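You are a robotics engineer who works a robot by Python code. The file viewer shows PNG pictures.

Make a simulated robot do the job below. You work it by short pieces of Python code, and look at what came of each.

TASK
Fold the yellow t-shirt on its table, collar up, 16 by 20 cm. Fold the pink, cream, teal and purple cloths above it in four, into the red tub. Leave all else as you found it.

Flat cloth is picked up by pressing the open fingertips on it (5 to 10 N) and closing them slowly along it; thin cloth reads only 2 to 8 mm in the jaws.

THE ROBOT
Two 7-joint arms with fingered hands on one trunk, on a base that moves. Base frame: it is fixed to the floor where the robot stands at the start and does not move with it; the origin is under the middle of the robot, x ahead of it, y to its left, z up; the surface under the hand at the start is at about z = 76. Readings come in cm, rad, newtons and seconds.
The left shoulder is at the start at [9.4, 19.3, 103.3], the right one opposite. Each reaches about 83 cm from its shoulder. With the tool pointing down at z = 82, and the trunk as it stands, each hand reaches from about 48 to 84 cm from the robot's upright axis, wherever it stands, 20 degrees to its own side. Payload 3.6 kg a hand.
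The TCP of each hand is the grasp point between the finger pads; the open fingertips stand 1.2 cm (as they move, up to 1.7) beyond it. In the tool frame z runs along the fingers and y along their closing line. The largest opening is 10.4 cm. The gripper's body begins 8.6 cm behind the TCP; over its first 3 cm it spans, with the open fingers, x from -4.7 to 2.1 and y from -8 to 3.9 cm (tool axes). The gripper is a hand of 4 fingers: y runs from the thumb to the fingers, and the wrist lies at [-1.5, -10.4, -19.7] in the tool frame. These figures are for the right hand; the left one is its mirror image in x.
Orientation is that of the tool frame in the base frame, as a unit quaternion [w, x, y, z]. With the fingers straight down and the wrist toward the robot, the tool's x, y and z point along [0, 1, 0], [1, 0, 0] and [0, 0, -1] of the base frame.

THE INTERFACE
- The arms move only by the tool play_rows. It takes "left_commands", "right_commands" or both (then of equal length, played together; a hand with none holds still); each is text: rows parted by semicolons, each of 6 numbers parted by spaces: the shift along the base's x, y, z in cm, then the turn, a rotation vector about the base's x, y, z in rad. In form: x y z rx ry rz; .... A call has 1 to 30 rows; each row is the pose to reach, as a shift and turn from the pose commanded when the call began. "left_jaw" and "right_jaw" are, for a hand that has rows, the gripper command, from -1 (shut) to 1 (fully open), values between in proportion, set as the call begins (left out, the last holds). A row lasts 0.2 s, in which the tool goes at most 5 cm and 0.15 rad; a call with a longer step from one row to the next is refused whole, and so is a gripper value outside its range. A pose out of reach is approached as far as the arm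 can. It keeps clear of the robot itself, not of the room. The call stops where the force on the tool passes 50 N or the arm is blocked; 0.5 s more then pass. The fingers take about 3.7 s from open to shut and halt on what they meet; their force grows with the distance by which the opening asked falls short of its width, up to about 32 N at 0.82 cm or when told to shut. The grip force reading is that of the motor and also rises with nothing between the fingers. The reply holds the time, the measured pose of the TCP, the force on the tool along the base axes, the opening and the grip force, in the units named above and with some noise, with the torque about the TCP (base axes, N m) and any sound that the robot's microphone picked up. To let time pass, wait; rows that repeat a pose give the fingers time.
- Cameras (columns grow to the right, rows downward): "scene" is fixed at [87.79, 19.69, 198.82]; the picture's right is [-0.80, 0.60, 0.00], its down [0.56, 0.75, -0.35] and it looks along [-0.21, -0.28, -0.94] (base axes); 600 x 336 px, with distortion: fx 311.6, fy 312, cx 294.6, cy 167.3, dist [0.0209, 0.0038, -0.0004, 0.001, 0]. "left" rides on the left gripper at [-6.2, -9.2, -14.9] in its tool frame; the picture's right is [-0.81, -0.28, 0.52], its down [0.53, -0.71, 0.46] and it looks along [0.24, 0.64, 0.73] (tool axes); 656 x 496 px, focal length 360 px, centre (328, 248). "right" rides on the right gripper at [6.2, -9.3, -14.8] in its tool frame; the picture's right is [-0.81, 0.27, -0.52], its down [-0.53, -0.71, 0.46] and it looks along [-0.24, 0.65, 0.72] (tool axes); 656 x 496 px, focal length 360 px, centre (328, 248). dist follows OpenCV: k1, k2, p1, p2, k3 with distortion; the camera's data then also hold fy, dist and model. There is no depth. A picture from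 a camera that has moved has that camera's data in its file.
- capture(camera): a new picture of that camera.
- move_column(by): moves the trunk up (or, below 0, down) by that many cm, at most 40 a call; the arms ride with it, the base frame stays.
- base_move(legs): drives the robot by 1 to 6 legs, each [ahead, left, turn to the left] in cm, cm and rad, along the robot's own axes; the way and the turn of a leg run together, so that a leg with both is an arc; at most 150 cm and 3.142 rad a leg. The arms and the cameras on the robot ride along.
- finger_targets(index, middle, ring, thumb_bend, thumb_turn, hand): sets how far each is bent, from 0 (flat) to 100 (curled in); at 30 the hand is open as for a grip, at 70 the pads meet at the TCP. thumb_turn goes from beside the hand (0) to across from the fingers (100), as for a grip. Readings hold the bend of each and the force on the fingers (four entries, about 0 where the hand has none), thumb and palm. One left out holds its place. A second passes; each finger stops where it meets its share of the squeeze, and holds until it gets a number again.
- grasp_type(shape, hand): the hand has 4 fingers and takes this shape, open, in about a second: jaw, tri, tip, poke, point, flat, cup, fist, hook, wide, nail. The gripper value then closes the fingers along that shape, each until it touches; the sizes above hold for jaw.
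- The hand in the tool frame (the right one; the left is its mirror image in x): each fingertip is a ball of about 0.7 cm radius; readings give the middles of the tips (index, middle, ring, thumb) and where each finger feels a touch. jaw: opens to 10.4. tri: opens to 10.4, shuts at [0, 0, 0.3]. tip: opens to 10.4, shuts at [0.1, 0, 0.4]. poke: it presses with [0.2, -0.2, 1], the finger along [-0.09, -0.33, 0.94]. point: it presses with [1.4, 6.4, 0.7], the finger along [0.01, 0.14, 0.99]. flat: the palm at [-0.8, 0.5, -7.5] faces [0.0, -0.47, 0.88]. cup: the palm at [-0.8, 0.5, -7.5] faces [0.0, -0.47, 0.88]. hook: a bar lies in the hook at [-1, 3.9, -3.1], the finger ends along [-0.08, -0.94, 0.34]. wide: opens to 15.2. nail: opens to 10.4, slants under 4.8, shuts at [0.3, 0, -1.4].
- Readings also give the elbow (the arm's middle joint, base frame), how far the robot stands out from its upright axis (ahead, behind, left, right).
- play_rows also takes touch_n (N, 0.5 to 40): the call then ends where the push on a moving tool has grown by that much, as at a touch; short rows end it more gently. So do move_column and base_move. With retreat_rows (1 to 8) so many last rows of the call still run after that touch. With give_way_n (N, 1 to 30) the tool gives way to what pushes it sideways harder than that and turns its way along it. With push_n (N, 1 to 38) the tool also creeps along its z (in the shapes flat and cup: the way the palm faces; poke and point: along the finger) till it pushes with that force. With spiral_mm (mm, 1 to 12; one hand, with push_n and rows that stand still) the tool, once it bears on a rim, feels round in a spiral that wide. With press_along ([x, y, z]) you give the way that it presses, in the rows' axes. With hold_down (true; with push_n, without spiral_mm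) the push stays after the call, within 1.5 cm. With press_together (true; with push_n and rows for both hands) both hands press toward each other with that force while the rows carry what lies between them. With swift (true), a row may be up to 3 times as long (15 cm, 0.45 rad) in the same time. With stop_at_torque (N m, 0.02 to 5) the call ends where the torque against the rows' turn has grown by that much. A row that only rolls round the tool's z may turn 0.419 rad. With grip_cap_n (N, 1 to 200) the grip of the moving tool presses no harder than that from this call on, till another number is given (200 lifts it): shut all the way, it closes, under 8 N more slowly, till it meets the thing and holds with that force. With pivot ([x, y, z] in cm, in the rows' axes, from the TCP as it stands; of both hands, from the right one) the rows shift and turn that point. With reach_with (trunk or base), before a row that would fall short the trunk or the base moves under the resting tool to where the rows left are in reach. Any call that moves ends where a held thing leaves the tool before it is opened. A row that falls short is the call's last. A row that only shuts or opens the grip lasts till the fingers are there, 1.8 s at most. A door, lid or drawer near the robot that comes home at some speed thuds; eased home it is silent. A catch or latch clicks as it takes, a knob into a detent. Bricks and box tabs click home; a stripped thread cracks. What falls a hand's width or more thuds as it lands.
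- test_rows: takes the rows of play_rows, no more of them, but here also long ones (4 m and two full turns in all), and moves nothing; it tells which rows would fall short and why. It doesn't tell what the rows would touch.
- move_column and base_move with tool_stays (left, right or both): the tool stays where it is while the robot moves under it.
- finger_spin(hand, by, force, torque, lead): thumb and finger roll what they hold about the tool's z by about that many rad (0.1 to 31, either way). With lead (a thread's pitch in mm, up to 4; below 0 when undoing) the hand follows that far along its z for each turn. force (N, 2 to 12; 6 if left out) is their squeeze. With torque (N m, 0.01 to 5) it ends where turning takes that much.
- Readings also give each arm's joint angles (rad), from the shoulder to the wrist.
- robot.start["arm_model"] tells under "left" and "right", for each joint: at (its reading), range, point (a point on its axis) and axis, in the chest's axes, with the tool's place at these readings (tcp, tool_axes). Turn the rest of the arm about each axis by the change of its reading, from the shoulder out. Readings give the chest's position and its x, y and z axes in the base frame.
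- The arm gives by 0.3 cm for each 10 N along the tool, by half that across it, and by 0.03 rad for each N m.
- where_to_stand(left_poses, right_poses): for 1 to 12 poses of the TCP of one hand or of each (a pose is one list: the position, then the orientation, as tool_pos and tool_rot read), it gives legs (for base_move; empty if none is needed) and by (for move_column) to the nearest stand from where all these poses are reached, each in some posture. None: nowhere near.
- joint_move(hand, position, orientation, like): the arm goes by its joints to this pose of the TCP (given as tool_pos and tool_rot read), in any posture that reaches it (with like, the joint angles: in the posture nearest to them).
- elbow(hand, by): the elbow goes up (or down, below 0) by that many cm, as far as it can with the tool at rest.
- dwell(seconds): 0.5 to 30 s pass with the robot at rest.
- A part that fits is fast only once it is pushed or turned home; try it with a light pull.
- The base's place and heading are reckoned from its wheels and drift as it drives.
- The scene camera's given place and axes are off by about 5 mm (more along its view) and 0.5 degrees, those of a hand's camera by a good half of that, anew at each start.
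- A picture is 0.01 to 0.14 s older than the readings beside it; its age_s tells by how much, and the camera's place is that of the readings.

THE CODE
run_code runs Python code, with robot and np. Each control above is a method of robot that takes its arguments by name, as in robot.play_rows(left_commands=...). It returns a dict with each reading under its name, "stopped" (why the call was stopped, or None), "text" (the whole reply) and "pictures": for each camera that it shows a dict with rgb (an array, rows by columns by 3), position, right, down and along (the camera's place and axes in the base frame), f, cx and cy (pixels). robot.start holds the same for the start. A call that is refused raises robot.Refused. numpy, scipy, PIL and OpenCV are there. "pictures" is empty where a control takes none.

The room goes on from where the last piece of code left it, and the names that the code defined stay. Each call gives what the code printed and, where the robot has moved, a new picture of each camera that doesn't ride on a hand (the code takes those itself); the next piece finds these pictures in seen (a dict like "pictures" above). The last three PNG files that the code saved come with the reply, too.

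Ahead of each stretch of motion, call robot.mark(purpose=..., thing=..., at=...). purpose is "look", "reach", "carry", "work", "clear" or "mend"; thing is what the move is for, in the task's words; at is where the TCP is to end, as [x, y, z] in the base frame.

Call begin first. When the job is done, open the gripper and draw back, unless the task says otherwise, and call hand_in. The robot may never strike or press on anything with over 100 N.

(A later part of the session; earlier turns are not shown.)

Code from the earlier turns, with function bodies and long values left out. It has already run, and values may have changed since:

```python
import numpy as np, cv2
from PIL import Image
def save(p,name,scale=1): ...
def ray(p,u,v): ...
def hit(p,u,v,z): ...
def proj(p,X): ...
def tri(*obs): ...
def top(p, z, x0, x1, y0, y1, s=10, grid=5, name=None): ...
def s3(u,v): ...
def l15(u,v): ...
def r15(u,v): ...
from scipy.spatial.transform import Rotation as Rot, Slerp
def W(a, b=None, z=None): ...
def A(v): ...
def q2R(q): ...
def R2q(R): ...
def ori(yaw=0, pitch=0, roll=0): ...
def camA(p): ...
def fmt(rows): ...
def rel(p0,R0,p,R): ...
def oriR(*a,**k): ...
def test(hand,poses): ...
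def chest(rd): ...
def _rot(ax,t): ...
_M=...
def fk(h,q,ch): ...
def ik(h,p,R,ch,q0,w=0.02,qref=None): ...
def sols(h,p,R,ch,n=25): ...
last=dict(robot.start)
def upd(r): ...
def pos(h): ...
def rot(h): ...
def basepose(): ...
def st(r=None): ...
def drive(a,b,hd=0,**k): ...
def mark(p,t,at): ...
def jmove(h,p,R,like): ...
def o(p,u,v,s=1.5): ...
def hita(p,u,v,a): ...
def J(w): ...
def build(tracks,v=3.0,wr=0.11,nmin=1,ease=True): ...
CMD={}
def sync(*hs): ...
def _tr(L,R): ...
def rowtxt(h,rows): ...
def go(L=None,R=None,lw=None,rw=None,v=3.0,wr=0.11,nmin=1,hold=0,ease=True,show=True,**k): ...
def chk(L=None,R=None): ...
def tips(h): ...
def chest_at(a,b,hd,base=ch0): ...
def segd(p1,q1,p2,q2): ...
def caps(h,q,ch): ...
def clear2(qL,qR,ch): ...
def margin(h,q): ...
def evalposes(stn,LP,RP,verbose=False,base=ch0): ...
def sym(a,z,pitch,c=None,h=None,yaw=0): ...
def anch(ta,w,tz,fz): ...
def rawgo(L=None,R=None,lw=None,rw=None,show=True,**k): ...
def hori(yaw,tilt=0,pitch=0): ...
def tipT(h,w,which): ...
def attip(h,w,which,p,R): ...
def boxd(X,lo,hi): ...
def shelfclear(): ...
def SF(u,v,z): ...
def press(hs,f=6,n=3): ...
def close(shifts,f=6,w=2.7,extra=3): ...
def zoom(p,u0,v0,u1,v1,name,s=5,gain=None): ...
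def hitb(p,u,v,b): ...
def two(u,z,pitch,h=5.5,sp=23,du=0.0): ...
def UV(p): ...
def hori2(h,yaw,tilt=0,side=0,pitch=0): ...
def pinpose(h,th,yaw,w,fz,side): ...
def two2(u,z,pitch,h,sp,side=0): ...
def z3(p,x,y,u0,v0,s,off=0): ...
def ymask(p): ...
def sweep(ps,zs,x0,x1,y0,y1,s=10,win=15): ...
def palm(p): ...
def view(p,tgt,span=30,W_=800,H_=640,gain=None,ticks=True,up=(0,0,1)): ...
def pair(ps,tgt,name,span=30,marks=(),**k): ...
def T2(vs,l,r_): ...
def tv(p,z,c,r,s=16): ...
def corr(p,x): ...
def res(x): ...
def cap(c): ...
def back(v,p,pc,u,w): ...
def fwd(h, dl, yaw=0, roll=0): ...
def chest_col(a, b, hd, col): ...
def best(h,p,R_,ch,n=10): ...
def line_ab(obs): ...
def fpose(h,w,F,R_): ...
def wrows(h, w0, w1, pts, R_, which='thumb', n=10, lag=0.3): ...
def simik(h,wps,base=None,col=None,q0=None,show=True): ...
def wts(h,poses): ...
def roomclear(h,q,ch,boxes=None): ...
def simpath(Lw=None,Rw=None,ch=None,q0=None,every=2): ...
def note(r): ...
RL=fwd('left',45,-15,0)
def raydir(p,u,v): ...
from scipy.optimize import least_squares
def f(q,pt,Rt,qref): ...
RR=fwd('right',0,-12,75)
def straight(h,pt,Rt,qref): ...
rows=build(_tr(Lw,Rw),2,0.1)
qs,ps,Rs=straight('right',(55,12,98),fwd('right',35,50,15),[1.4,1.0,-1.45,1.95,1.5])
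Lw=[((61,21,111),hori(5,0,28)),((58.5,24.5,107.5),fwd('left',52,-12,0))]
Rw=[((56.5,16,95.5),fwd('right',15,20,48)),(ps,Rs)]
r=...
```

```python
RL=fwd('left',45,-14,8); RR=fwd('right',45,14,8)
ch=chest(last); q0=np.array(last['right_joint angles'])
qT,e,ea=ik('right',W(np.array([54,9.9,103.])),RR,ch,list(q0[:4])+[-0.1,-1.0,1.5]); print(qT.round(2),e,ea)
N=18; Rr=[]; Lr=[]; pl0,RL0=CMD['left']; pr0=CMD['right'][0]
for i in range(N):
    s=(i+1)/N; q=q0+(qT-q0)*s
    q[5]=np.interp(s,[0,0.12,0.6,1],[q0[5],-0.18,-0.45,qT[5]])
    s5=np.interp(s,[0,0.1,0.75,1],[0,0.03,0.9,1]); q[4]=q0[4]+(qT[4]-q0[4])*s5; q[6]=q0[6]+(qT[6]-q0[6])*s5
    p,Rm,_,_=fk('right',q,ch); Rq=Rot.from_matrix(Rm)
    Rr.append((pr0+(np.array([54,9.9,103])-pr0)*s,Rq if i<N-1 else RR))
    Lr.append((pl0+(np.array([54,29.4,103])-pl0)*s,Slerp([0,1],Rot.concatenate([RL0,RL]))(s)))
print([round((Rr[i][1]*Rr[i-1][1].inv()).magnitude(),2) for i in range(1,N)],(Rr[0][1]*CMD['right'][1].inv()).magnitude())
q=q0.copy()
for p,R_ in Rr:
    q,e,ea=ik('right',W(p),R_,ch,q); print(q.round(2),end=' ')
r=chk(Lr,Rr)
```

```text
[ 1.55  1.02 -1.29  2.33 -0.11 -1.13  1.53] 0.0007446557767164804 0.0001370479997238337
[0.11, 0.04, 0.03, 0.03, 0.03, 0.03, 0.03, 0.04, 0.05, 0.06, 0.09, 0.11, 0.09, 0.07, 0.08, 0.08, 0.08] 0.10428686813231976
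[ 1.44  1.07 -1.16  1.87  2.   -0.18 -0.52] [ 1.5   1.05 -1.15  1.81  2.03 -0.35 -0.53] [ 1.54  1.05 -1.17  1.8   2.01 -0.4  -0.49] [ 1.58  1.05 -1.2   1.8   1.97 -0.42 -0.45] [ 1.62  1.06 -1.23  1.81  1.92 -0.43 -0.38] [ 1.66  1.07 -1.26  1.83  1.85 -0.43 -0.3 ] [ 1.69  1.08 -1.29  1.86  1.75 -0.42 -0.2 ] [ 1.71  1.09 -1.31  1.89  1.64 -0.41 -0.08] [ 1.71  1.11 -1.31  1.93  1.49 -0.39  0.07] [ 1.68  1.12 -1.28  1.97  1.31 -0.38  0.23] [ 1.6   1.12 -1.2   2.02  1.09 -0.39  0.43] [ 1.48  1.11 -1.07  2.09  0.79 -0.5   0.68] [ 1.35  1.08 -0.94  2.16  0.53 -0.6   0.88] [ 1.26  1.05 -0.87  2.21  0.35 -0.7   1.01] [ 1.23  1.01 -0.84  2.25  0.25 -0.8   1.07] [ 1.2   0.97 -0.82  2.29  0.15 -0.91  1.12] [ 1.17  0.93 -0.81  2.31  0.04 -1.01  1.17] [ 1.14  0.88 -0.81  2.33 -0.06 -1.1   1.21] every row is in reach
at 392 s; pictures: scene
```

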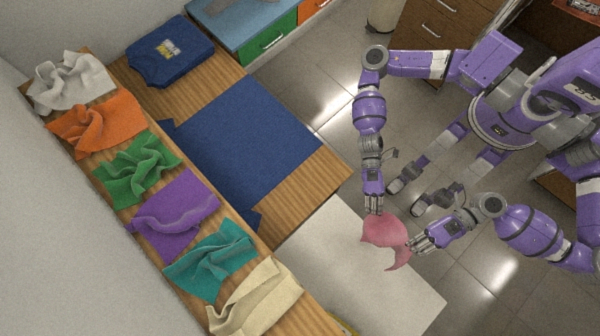

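```python
r=rawgo(Lr,Rr); note(r)
if last['right_joint angles'][4]<1 and abs(last['right_wrist_force'][1])<5:
    r=drive(-8.5,22.3,0); note(r); sync(); st(r)
    L=cap('left'); R=cap('right'); S=cap('scene')
    Image.fromarray(np.hstack([L['rgb'],R['rgb']])).save('lr.png'); top(S,80,35,70,-5,45,s=18,name='s.png');
print(last['left_fingertips'],last['right_fingertips'])
```

```text
t 396.5 base [-1.48 22.32  0.  ] trunk [-40.3, 13.4]
  left [ 53.94  29.35 103.05] F [-0.3 -0.4  0.8] w 0.0 g 7.7 ff [0.0, 0.0, 0.0, 0.1, 0.0, 0.1] q [ 1.82  0.83 -1.59  2.3  -0.1  -1.31  1.67] el [ 28.  63. 112.]
  right [ 54.02   9.86 103.22] F [-0.3  0.7  0.1] w 0.0 g 7.9 ff [0.0, 0.1, 0.0, 0.1, 0.1, 0.1] q [ 1.14  0.88 -0.81  2.34 -0.06 -1.1   1.2 ] el [ 20. -20. 101.]
NOTE: ["left joints allow a turn about the tool's z of: [5.934, -0.873]", "right joints allow a turn about the tool's z of: [1.92, -1.047]"]
t 398.0 base [-8.87 22.04  0.  ] trunk [-40.3, 13.3]
  left [ 47.07  29.3  103.14] F [-0.7 -0.8  0.5] w 0.0 g 7.8 ff [0.0, 0.1, 0.1, 0.1, 0.0, 0.0] q [ 1.82  0.83 -1.59  2.3  -0.11 -1.31  1.67] el [ 21.  63. 111.]
  right [ 47.11   9.86 103.17] F [-0.4  0.7  0.3] w 0.0 g 8.1 ff [0.0, 0.0, 0.0, 0.0, 0.1, 0.1] q [ 1.14  0.88 -0.81  2.33 -0.06 -1.1   1.2 ] el [ 13. -20. 101.]
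[[-0.63, 0.55, 0.52], [1.19, 0.25, 0.48], [2.7, -0.01, 0.08], [0.01, -0.95, 0.46]] [[0.64, 0.36, 0.53], [-1.04, 0.28, 0.42], [-2.72, -0.02, 0.04], [0.01, -1.08, 0.39]]
at 399 s; pictures: scene, lr.png, s.png
```

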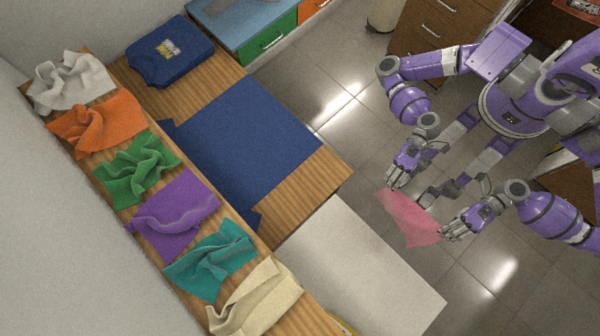

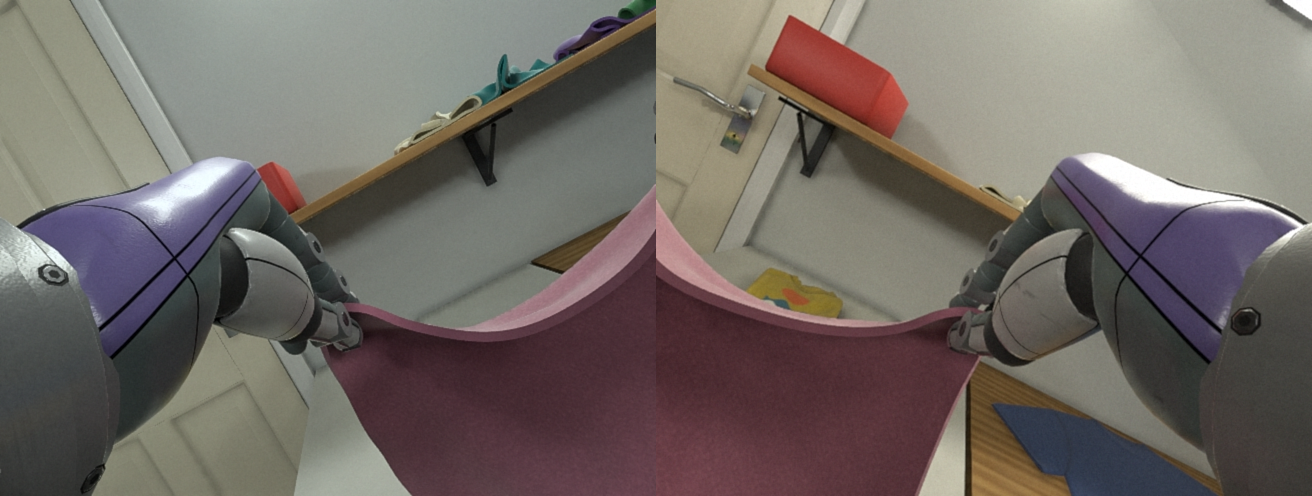

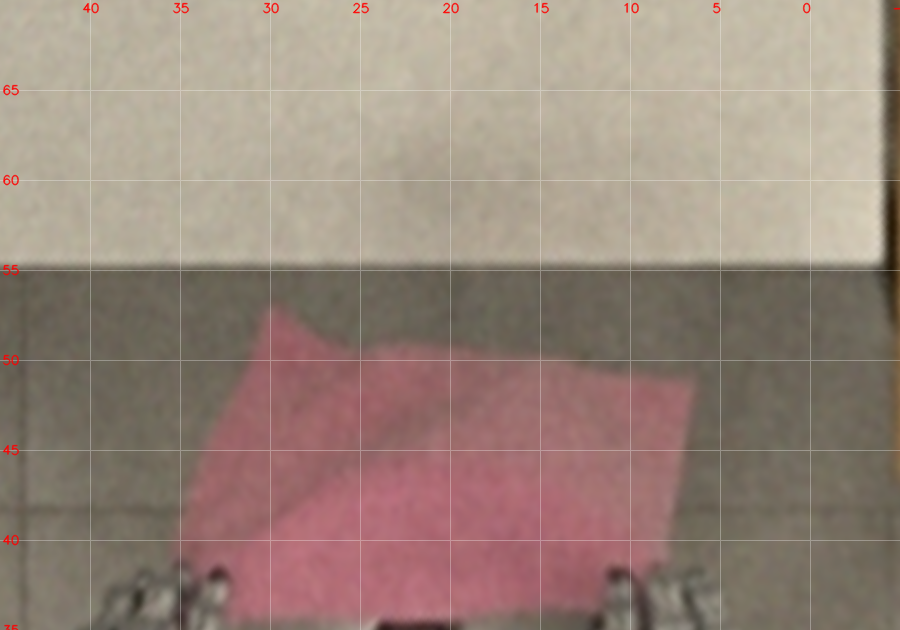

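```python
RL=fwd('left',48,-14,6); RR=fwd('right',48,14,6)
bl,br=29.7,9.5
Lw=[((46.5,bl,95),RL),((47.5,bl,89),RL),((53,bl,86.8),RL),((62,bl,86.8),RL)]
Rw=[((46.5,br,95),RR),((47.5,br,89),RR),((53,br,86.8),RR),((62,br,86.8),RR)]
r=chk(Lw,Rw)
if 'every row' in r['text']:
    mark('work','pink cloth',(75,19.6,87))
    r=go(Lw,Rw,v=2.5); note(r)
    r=drive(4.2,22.04,0); note(r); sync(); st(r)
    S=cap('scene'); top(S,76.4,50,85,-5,45,s=20,name='s.png')
    L=cap('left'); R=cap('right'); Image.fromarray(np.hstack([L['rgb'],R['rgb']])).save('lr.png')
```

```text
every row is in reach
t 405.8 base [-8.9  22.03  0.  ] trunk [-40.3, 13.3]
  left [62.09 29.72 86.78] F [-0.4 -0.9  0.1] w 0.0 g 7.7 ff [0.0, 0.0, 0.0, 0.1, 0.1, 0.0] q [ 1.64  0.54 -1.67  1.41 -0.42 -0.75  1.96] el [ 24.  55. 105.]
  right [62.08  9.55 86.79] F [-0.   0.6  0.4] w 0.0 g 8.2 ff [0.0, 0.0, 0.0, 0.1, 0.0, 0.0] q [ 1.18  0.56 -0.91  1.44 -0.33 -0.48  1.3 ] el [ 17. -11.  97.]
NOTE: ["left joints allow a turn about the tool's z of: [5.585, -2.793]", "right joints allow a turn about the tool's z of: [3.316, -5.585]"]
t 407.7 base [ 4.39 22.7   0.  ] trunk [-40.3, 13.3]
  left [74.98 29.72 86.81] F [-0.2 -0.5  0.2] w 0.0 g 7.9 ff [0.0, 0.0, 0.0, 0.0, 0.1, 0.1] q [ 1.64  0.54 -1.67  1.41 -0.42 -0.76  1.96] el [ 37.  55. 105.]
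  right [74.94  9.5  86.8 ] F [-0.   0.7  0.4] w 0.0 g 8.1 ff [0.1, 0.0, 0.0, 0.0, 0.1, 0.0] q [ 1.18  0.56 -0.91  1.44 -0.33 -0.49  1.3 ] el [ 30. -11.  97.]
at 408 s; pictures: scene, s.png, lr.png
```

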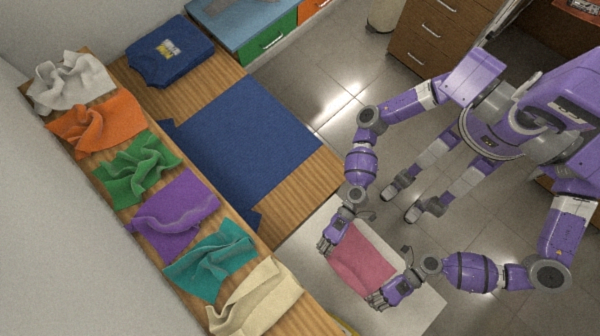

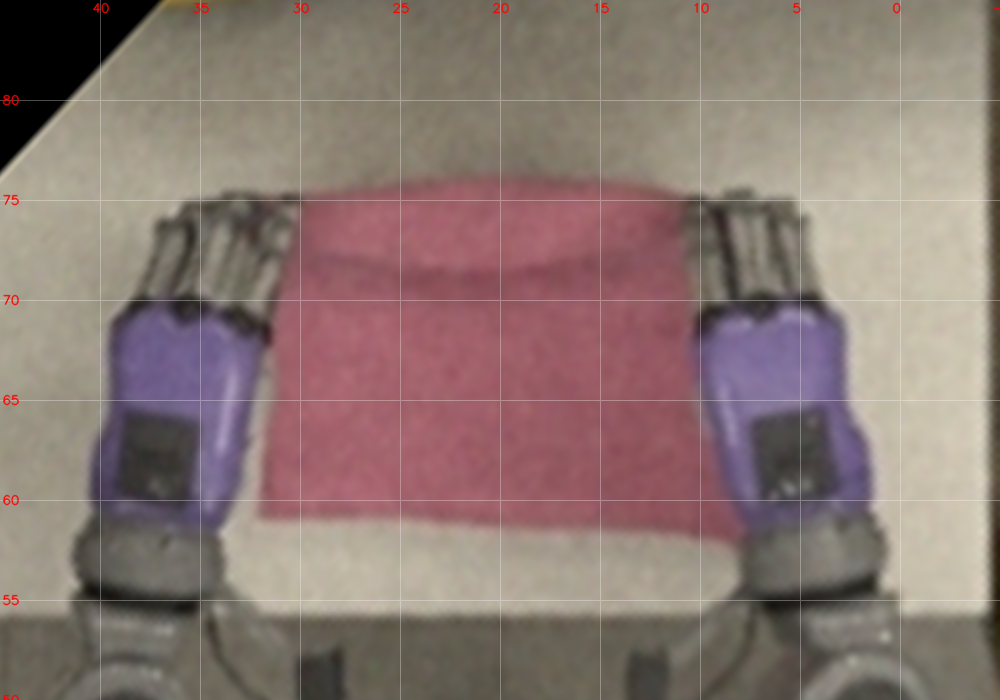

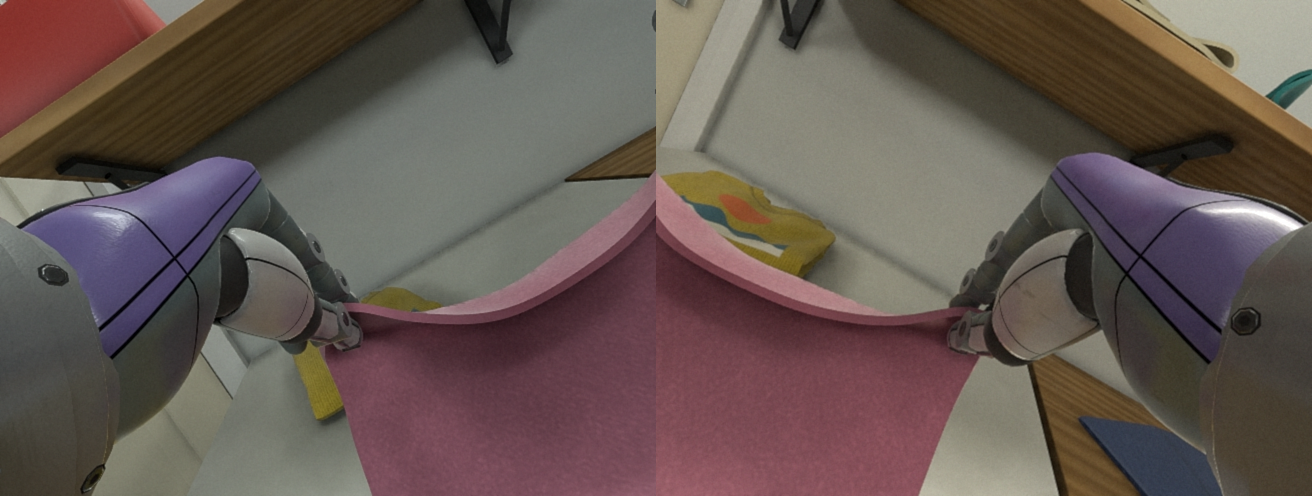

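```python
RL=fwd('left',55,-12,4); RR=fwd('right',55,12,4)
Lw=[((74.5,29.8,85),fwd('left',49,-14,6)),((69,29.9,84.5),fwd('left',51,-13,5)),((63.5,30,82.2),RL),((61.0,30.0,78.5),RL)]
Rw=[((74,9.4,85),fwd('right',49,14,6)),((68,9.4,84.5),fwd('right',51,13,5)),((62.4,9.4,82.2),RR),((59.9,9.4,78.5),RR)]
r=chk(Lw,Rw)
if 'every row' in r['text']:
    mark('work','pink cloth',(60.5,19.7,78.5))
    r=go(Lw,Rw,v=2.0); note(r)
    S=cap('scene'); top(S,77,50,80,0,40,s=26,name='s.png')
    L=cap('left'); R=cap('right')
    V=pair([L,R],(59,19.7,77),'p.png',span=30,W_=900,H_=500)
```

```text
every row is in reach
t 411.2 base [ 4.42 22.7   0.  ] trunk [-40.3, 13.3]
  left [60.99 30.06 78.49] F [ 0.1 -0.2  0.4] w 0.0 g 8.2 ff [0.0, 0.0, 0.0, 0.0, 0.0, 0.0] q [ 1.46  0.68 -1.77  1.79 -0.49 -1.05  1.92] el [ 32.  59. 102.]
  right [59.98  9.4  78.46] F [-0.4  1.   0.7] w 0.0 g 8.2 ff [0.1, 0.0, 0.1, 0.0, 0.0, 0.0] q [ 0.79  0.72 -0.9   1.84 -0.52 -0.7   1.39] el [ 20. -16.  94.]
NOTE: ["left joints allow a turn about the tool's z of: [5.585, -3.142]", "right joints allow a turn about the tool's z of: [3.491, -5.411]"]
at 411 s; pictures: scene, s.png, p.png
```

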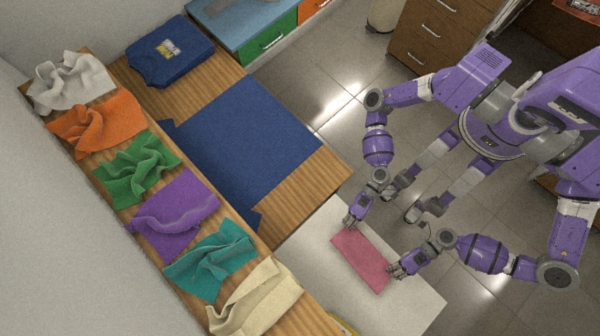

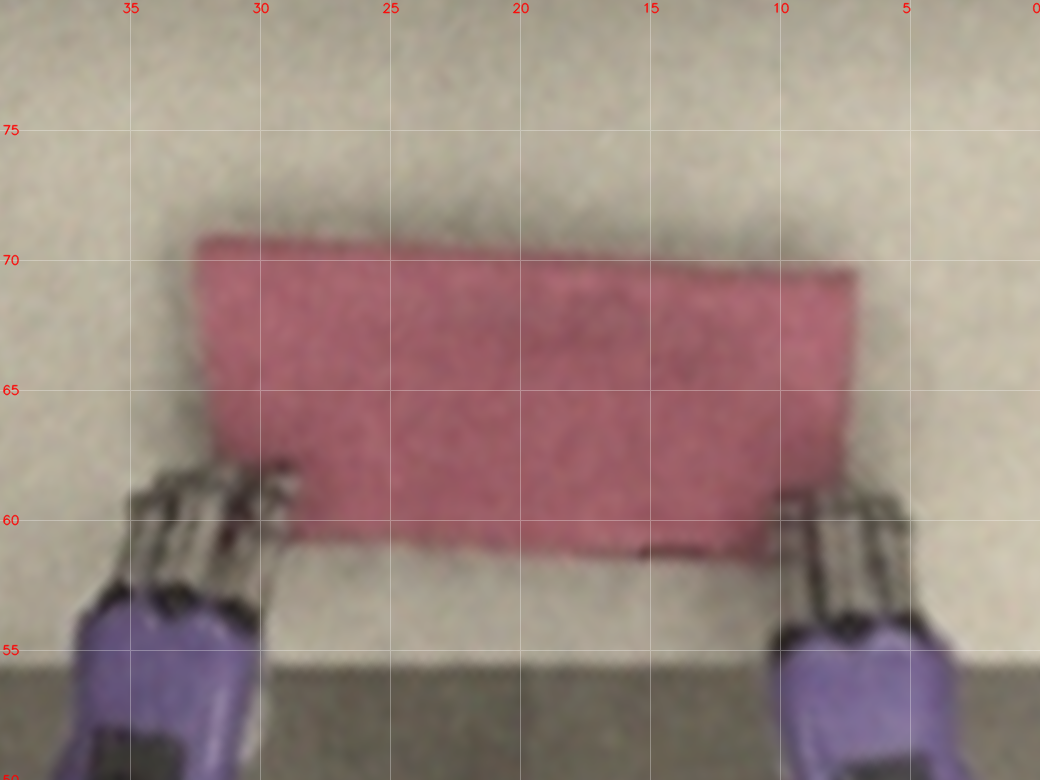

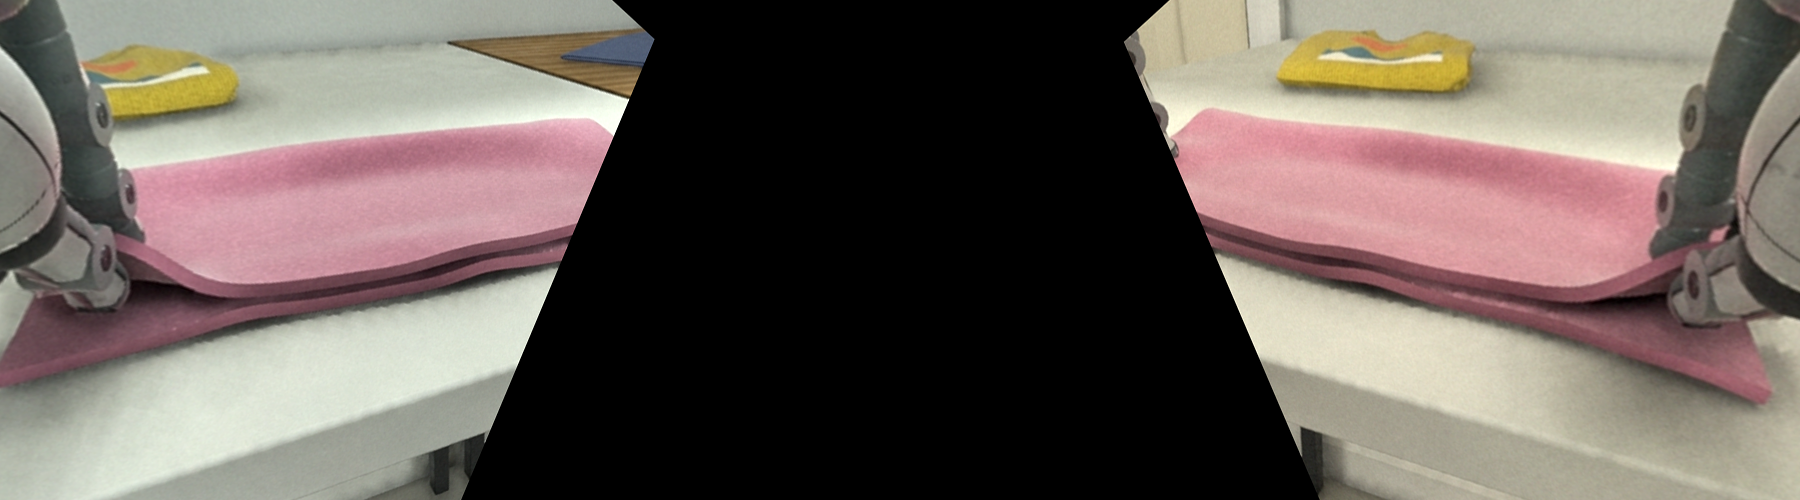

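```python
mark('clear','pink cloth',(58,34,80))
tl=tips('left')[3]; tr_=tips('right')[3]; print(tl,tr_)
Lr=wrows('left',0,3.0,[tl,tl+[-0.1,0.1,0]],RL,n=6,lag=1.0); Rr=wrows('right',0,3.0,[tr_,tr_+[-0.1,-0.1,0]],RR,n=6,lag=1.0)
r=rawgo(Lr,Rr,lw=3.0,rw=3.0); note(r)
if last['left_width']>2.4 and last['right_width']>2.4:
    pl=CMD['left'][0]; pr=CMD['right'][0]
    r=go([pl+[-1.2,1.8,0],pl+[-2.5,4,0.3]],[pr+[-1.2,-1.8,0],pr+[-2.5,-4,0.3]],v=1.3)
S=cap('scene'); top(S,77,50,80,0,40,s=26,name='s.png')
L=cap('left'); R=cap('right')
V=pair([L,R],(59,19.7,77),'p.png',span=34,W_=900,H_=500)
```

```text
[60.4746391  30.10946688 77.56847954] [59.31622618  9.34801313 77.52170524]
t 412.9 base [ 4.42 22.7   0.  ] trunk [-40.3, 13.3]
  left [61.93 30.1  79.02] F [-0.1 -0.4  0.8] w 3.22 g 0.1 ff [0.1, 0.0, 0.1, 0.0, 0.1, 0.0] q [ 1.47  0.68 -1.75  1.77 -0.47 -1.02  1.9 ] el [ 33.  59. 102.]
  right [60.85  9.43 79.  ] F [-0.8  0.8  1.5] w 3.15 g 0.2 ff [0.1, 0.1, 0.0, 0.1, 0.1, 0.1] q [ 0.82  0.71 -0.9   1.83 -0.48 -0.7   1.36] el [ 21. -15.  94.]
NOTE: ["left joints allow a turn about the tool's z of: [5.585, -3.142]", "right joints allow a turn about the tool's z of: [3.491, -5.411]"]
t 414.4 base [ 4.42 22.7   0.  ] trunk [-40.3, 13.3]
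  left [59.49 34.06 79.34] F [-0.4 -0.2  0.6] w 3.02 g 0.2 ff [0.1, 0.0, 0.0, 0.0, 0.0, 0.0] q [ 1.46  0.82 -1.78  1.88 -0.53 -1.02  1.94] el [ 30.  62. 103.]
  right [58.43  5.37 79.3 ] F [-0.1  0.5 -0.1] w 2.94 g 0.1 ff [0.0, 0.1, 0.1, 0.0, 0.0, 0.0] q [ 0.73  0.85 -0.85  1.92 -0.52 -0.66  1.45] el [ 18. -19.  96.]
at 414 s; pictures: scene, s.png, p.png
```

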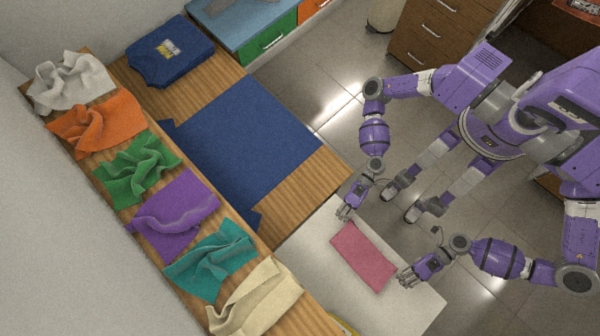

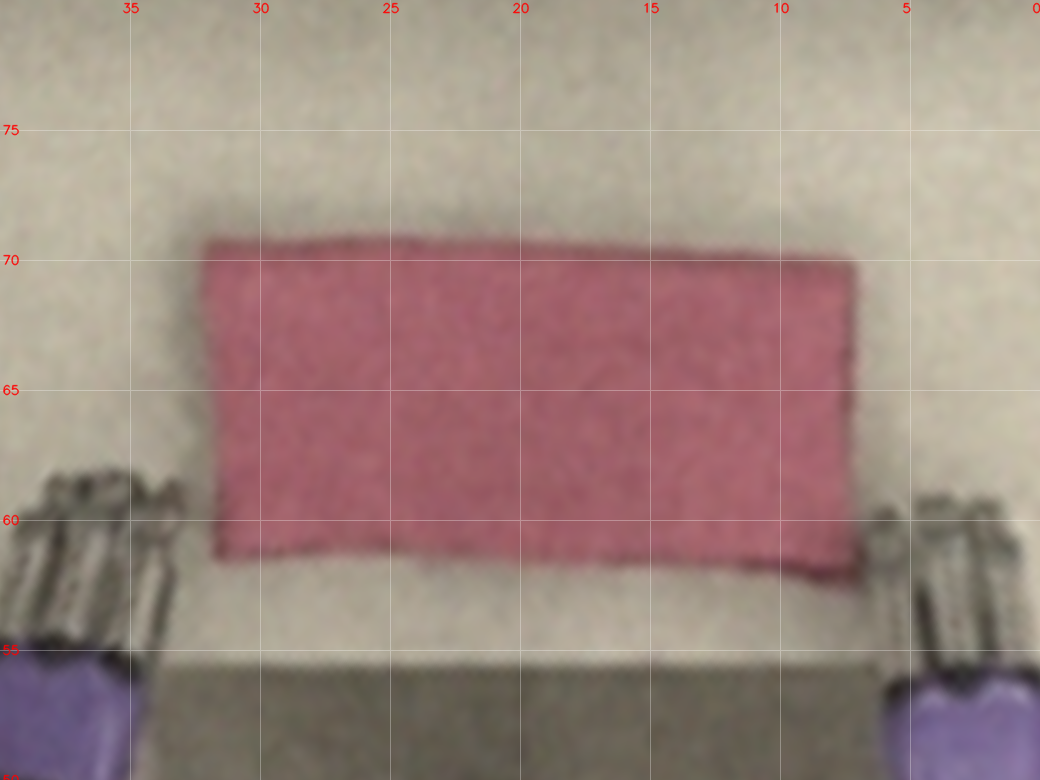

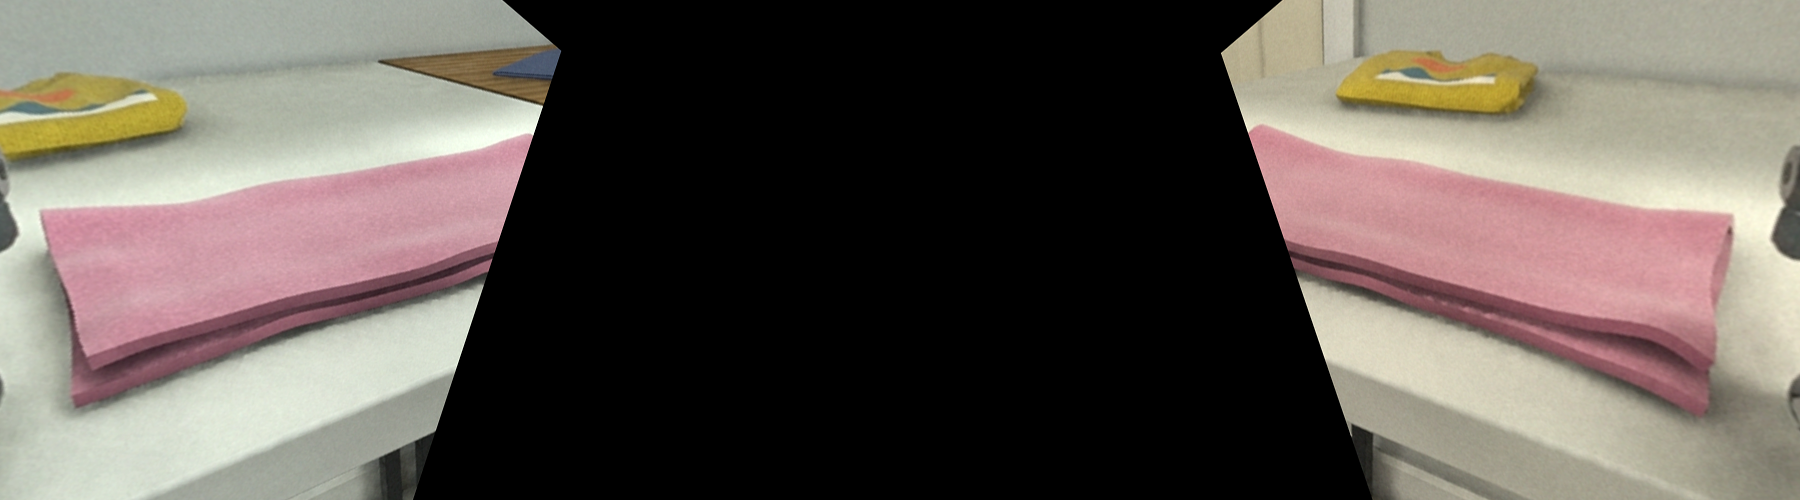

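```python
RL=hori(-92,0,0)
Lw=[((61,32,84),hori(-25,0,22)),((63,24,84),hori(-70,0,6)),((63.6,19.7,81),RL),((63.6,19.7,78.8),RL)]
qq=simpath(Lw,None,every=3); r=chk(Lw,None)
```

```text
left [60. 34. 80.] [ 1.5   0.82 -1.78  1.9  -0.46 -0.99  1.88] 0.0 0.0 (2.3, 'white', 3)
left [61. 32. 84.] [ 1.83  0.79 -1.91  1.94  0.04 -0.85  1.46] 0.0 0.0 (6.5, 'white', 3)
left [62. 29. 84.] [ 2.07  0.67 -2.12  1.78  0.39 -0.47  1.17] 0.0 0.0 (6.6, 'white', 3)
left [63. 26. 84.] [ 2.35  0.3  -2.57  1.52  0.59  0.06  1.21] 0.0 0.0 (6.6, 'white', 3)
left [63. 21. 83.] [ 2.23  0.11 -2.55  1.11  0.1   0.54  1.58] 0.0 0.0 (5.7, 'white', 3)
left [64. 20. 79.] [ 2.01 -0.02 -2.54  0.68  0.06  0.86  1.48] 0.0 0.0 (1.3, 'white', 3)
every row is in reach
at 414 s; pictures: scene
```

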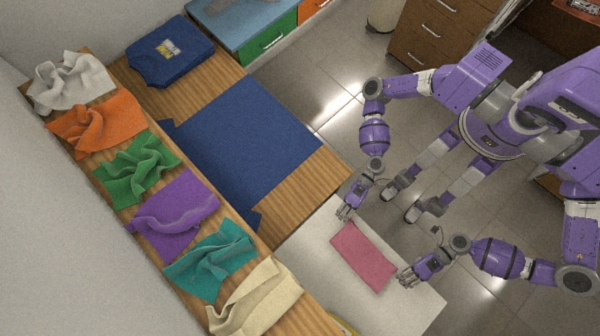

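```python
ch=chest(last); q0=np.array(last['left_joint angles'])
q1,e,ea=ik('left',W(np.array([60.5,33,85.])),hori(-18,0,28),ch,q0); print(q1.round(2))
for ref in ([1.3,0.2,-0.6,1.1,1.3,-1.1,-1.2],[1.6,0.3,-1.1,1.1,1.5,-0.9,-0.8]):
    qT,e,ea=ik('left',W(np.array([63.6,19.7,84.])),RL,ch,ref,w=0.05); print(qT.round(2),e,ea)
    print([A(fk('left',q1+(qT-q1)*s_,ch)[0]).round(0).tolist() for s_ in np.linspace(0,1,7)])
    simik('left',[((63.6,19.7,78),RL),((63.6,19.7,92),RL),((62,28,102),hori(-60,0,10)),((62,36,112),hori(-25,0,20)),((62,41,122),hori(0,0,30))],q0=qT)
```

```text
[ 1.74  0.82 -1.85  2.01 -0.11 -1.    1.55]
[ 1.52  0.07 -0.75  0.86  1.24 -1.4  -1.14] 0.007386005556255015 0.0023877464912288593
[[60.0, 33.0, 85.0], [66.0, 34.0, 86.0], [69.0, 34.0, 86.0], [69.0, 33.0, 86.0], [69.0, 30.0, 85.0], [66.0, 26.0, 84.0], [64.0, 20.0, 84.0]]
left [63.6 19.7 78. ] q [ 1.49  0.01 -0.76  0.65  1.24 -1.29 -1.3 ] err 0.0 0.0 m [0.41 2.  ]
left [63.6 19.7 92. ] q [ 1.61  0.1  -0.73  0.97  1.28 -1.53 -1.  ] err 0.0 0.0 m [0.48 6.  ]
left [ 62  28 102] q [ 1.45  0.36 -0.51  1.71  0.99 -1.59 -0.31] err 0.0 0.001 m [0.42 6.  ]
left [ 62  36 112] q [ 1.47  0.43 -0.33  2.    0.67 -1.73  0.18] err 0.0 0.0 m [0.27 6.  ]
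left [ 62  41 122] q [ 1.63  0.42 -0.28  2.05  0.42 -1.87  0.45] err 0.0 0.0 m [0.13 6.  ]
[ 1.65  0.17 -1.14  0.86  1.61 -1.22 -1.11] 0.012917990039121863 0.0038265105864521537
[[60.0, 33.0, 85.0], [64.0, 35.0, 83.0], [66.0, 36.0, 82.0], [66.0, 34.0, 82.0], [66.0, 31.0, 82.0], [65.0, 26.0, 82.0], [64.0, 20.0, 84.0]]
left [63.6 19.7 78. ] q [ 1.59  0.08 -1.14  0.65  1.61 -1.16 -1.28] err 0.0 0.0 m [0.48 2.  ]
left [63.6 19.7 92. ] q [ 1.76  0.21 -1.12  0.97  1.63 -1.33 -0.97] err 0.0 0.0 m [0.61 2.  ]
left [ 62  28 102] q [ 1.71  0.61 -0.95  1.71  1.27 -1.26 -0.16] err 0.0 0.001 m [0.75 6.  ]
left [ 62  36 112] q [ 1.73  0.78 -0.78  2.    0.92 -1.42  0.48] err 0.0 0.001 m [0.51 4.  ]
left [ 62  41 122] q [ 1.86  0.78 -0.69  2.05  0.72 -1.64  0.82] err 0.0 0.0 m [0.37 6.  ]
at 414 s; pictures: none, as the robot has not moved
```

```python
mark('reach','pink cloth',(63.6,19.7,78))
r=go([((60.5,33,85),hori(-18,0,28))],None,v=3,lw=4.6,show=False)
r=jmove('left',np.array([63.6,19.7,83.]),RL,[1.52,0.08,-0.8,0.85,1.28,-1.36,-1.16]); sync('left'); note(r)
r=go([((63.6,19.7,78.6),RL)],None,v=2)
S=cap('scene'); top(S,77,50,80,0,40,s=26,name='s.png')
R=cap('right'); v=view(R,(62,19.7,78),span=26,W_=1100,H_=600); Image.fromarray(v['rgb']).save('a.png'); print(tips('left').round(1))
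```

```text
t 420.4 base [ 4.42 22.7   0.  ] trunk [-40.3, 13.3]
  left [63.58 19.68 78.58] F [0.4 0.3 0.4] w 4.46 g 0.0 ff [0.0, 0.1, 0.1, 0.0, 0.0, 0.0] q [ 1.49  0.03 -0.77  0.68  1.26 -1.3  -1.28] el [ 39.  40. 102.]
  right [58.42  5.44 79.34] F [-0.2  0.4  0. ] w 2.94 g 0.1 ff [0.0, 0.0, 0.0, 0.0, 0.1, 0.0] q [ 0.73  0.85 -0.86  1.92 -0.52 -0.66  1.45] el [ 19. -19.  96.]
[[62.9 16.8 78.2]
 [64.6 16.6 78.3]
 [66.2 16.6 78.4]
 [63.7 22.8 78.2]]
at 420 s; pictures: scene, s.png, a.png
```

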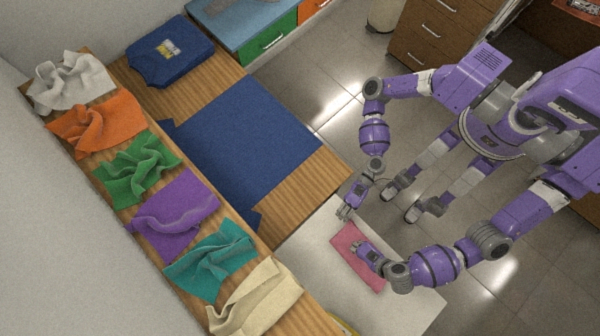

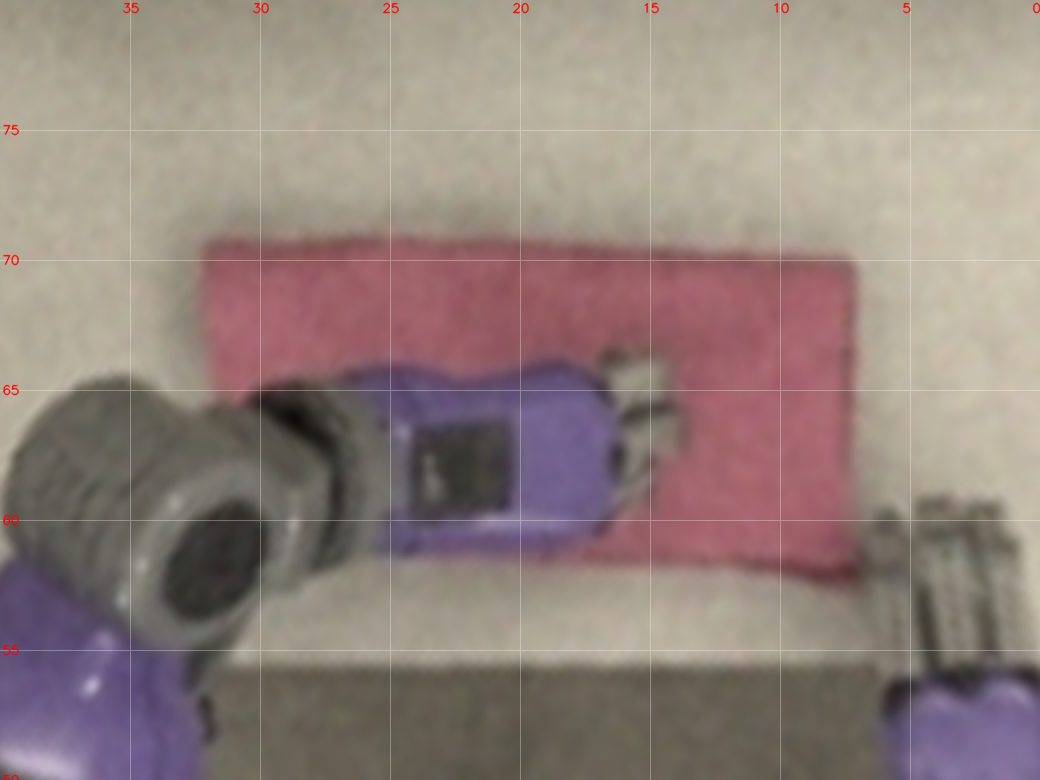

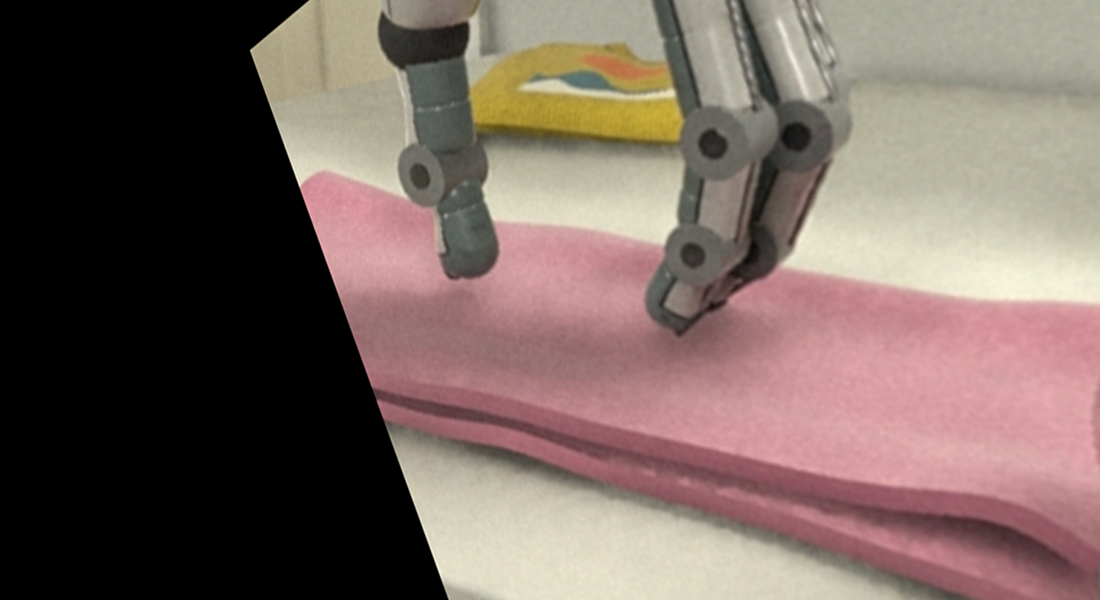

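```python
mark('work','pink cloth',(63.6,19.7,77.8))
r=press(['left'],7); st(r)
p,RL=CMD['left']
r=rawgo([(p,RL)]*11,None,lw=0,push_n=7,grip_cap_n=15); note(r); print(last['left_fingertips'])
S=cap('scene'); top(S,77,50,80,0,40,s=26,name='s.png')
R=cap('right'); v=view(R,(62,19.7,78),span=26,W_=1100,H_=600); Image.fromarray(v['rgb']).save('a.png')
```

```text
t 422.6 base [ 4.42 22.7   0.  ] trunk [-40.3, 13.3]
  left [63.65 19.67 77.76] F [-0.5  1.5  6. ] w 4.49 g 0.1 ff [0.0, 0.0, 0.1, 0.0, 0.0, 0.1] q [ 1.5   0.01 -0.77  0.63  1.26 -1.28 -1.31] el [ 39.  40. 102.]
  right [58.37  5.45 79.36] F [-0.4  0.7  0.1] w 2.94 g 0.0 ff [0.1, 0.1, 0.1, 0.0, 0.0, 0.0] q [ 0.73  0.85 -0.86  1.92 -0.52 -0.66  1.45] el [ 19. -19.  96.]
t 427.3 base [ 4.42 22.7   0.  ] trunk [-40.3, 13.3]
  left [63.72 19.58 77.84] F [-1.1 -1.   6.3] w 0.0 g 14.9 ff [0.0, 0.0, 0.1, 0.0, 0.1, 0.1] q [ 1.5   0.   -0.77  0.62  1.25 -1.28 -1.31] el [ 39.  40. 102.]
  right [58.37  5.43 79.36] F [-0.2  0.4 -0.1] w 2.94 g 0.0 ff [0.0, 0.0, 0.0, 0.1, 0.0, 0.0] q [ 0.73  0.85 -0.86  1.92 -0.52 -0.66  1.45] el [ 19. -19.  96.]
NOTE: ["left joints allow a turn about the tool's z of: [0.0, -2.793]"]
[[-0.86, 0.07, 0.29], [1.13, 0.42, 0.47], [2.75, 0.05, 0.07], [0.07, -1.78, 0.4]]
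at 428 s; pictures: scene, s.png, a.png
```

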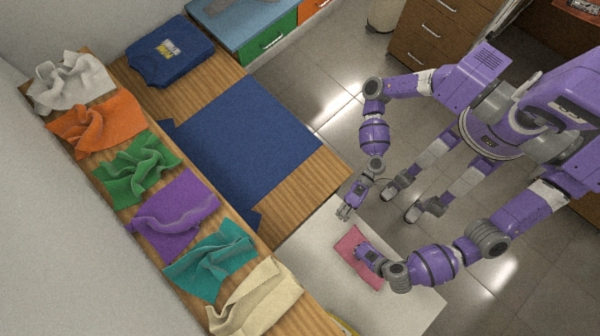

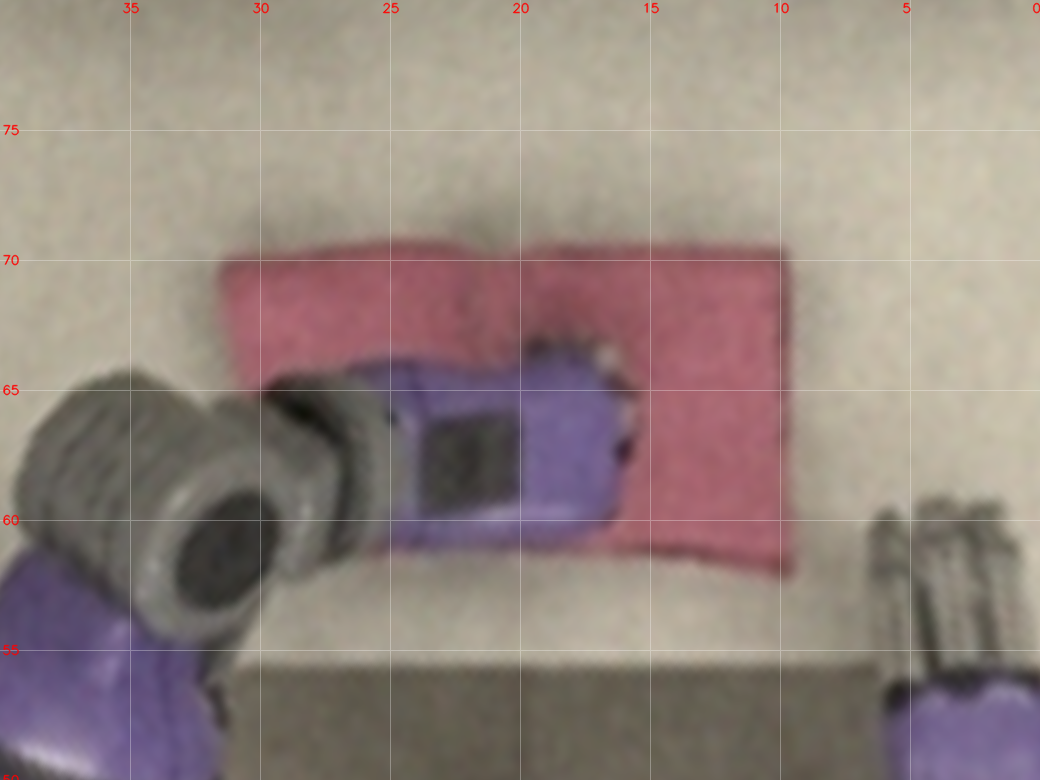

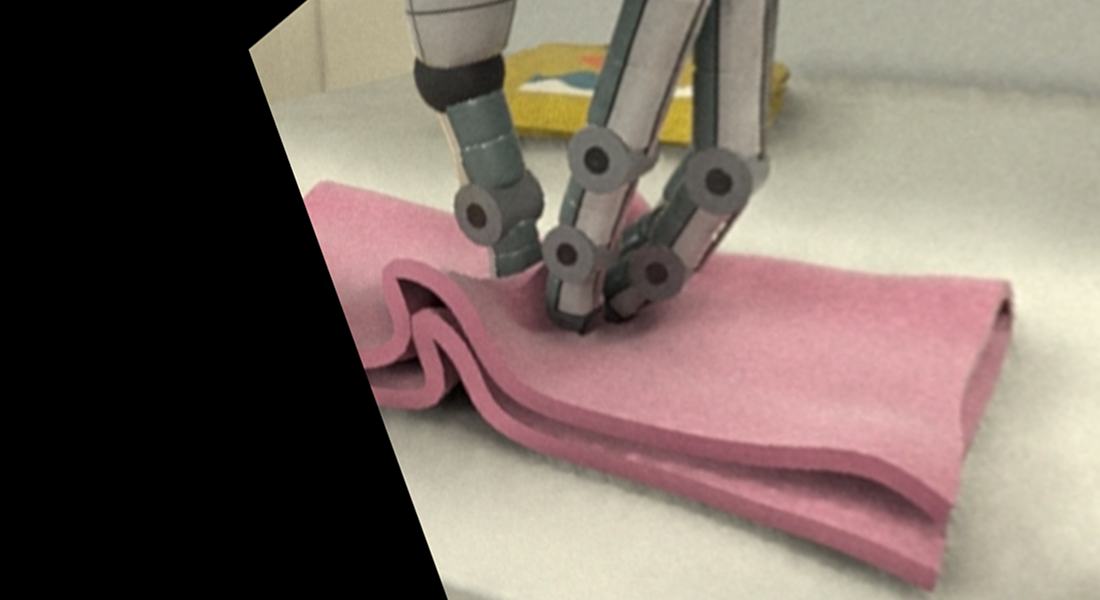

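```python
mark('work','pink cloth',(63.6,19.7,91))
r=go([((63.7,19.7,84),RL)],None,v=1.5,show=False); R1=cap('right')
r=go([((63.7,19.7,91),RL)],None,v=2); R2=cap('right'); print(last['left_fingertips'])
V=pair([R1,R2],(62,19.7,83),'p.png',span=26,W_=800,H_=700); L=cap('left'); save(L,'l.png')
```

```text
t 431.1 base [ 4.42 22.7   0.  ] trunk [-40.3, 13.3]
  left [63.6  19.85 90.7 ] F [ 0.4  0.2 -0.2] w 0.0 g 15.2 ff [0.0, 0.1, 0.0, 0.0, 0.1, 0.0] q [ 1.59  0.1  -0.73  0.97  1.26 -1.52 -1.01] el [ 40.  43. 105.]
  right [58.42  5.44 79.33] F [-0.   0.7  0.1] w 2.94 g 0.0 ff [0.0, 0.0, 0.1, 0.0, 0.0, 0.1] q [ 0.73  0.85 -0.86  1.92 -0.52 -0.66  1.45] el [ 19. -19.  96.]
[[-0.3, 0.08, 0.34], [1.13, 0.42, 0.47], [2.75, 0.05, 0.07], [0.35, -1.77, 0.43]]
at 432 s; pictures: scene, p.png, l.png
```

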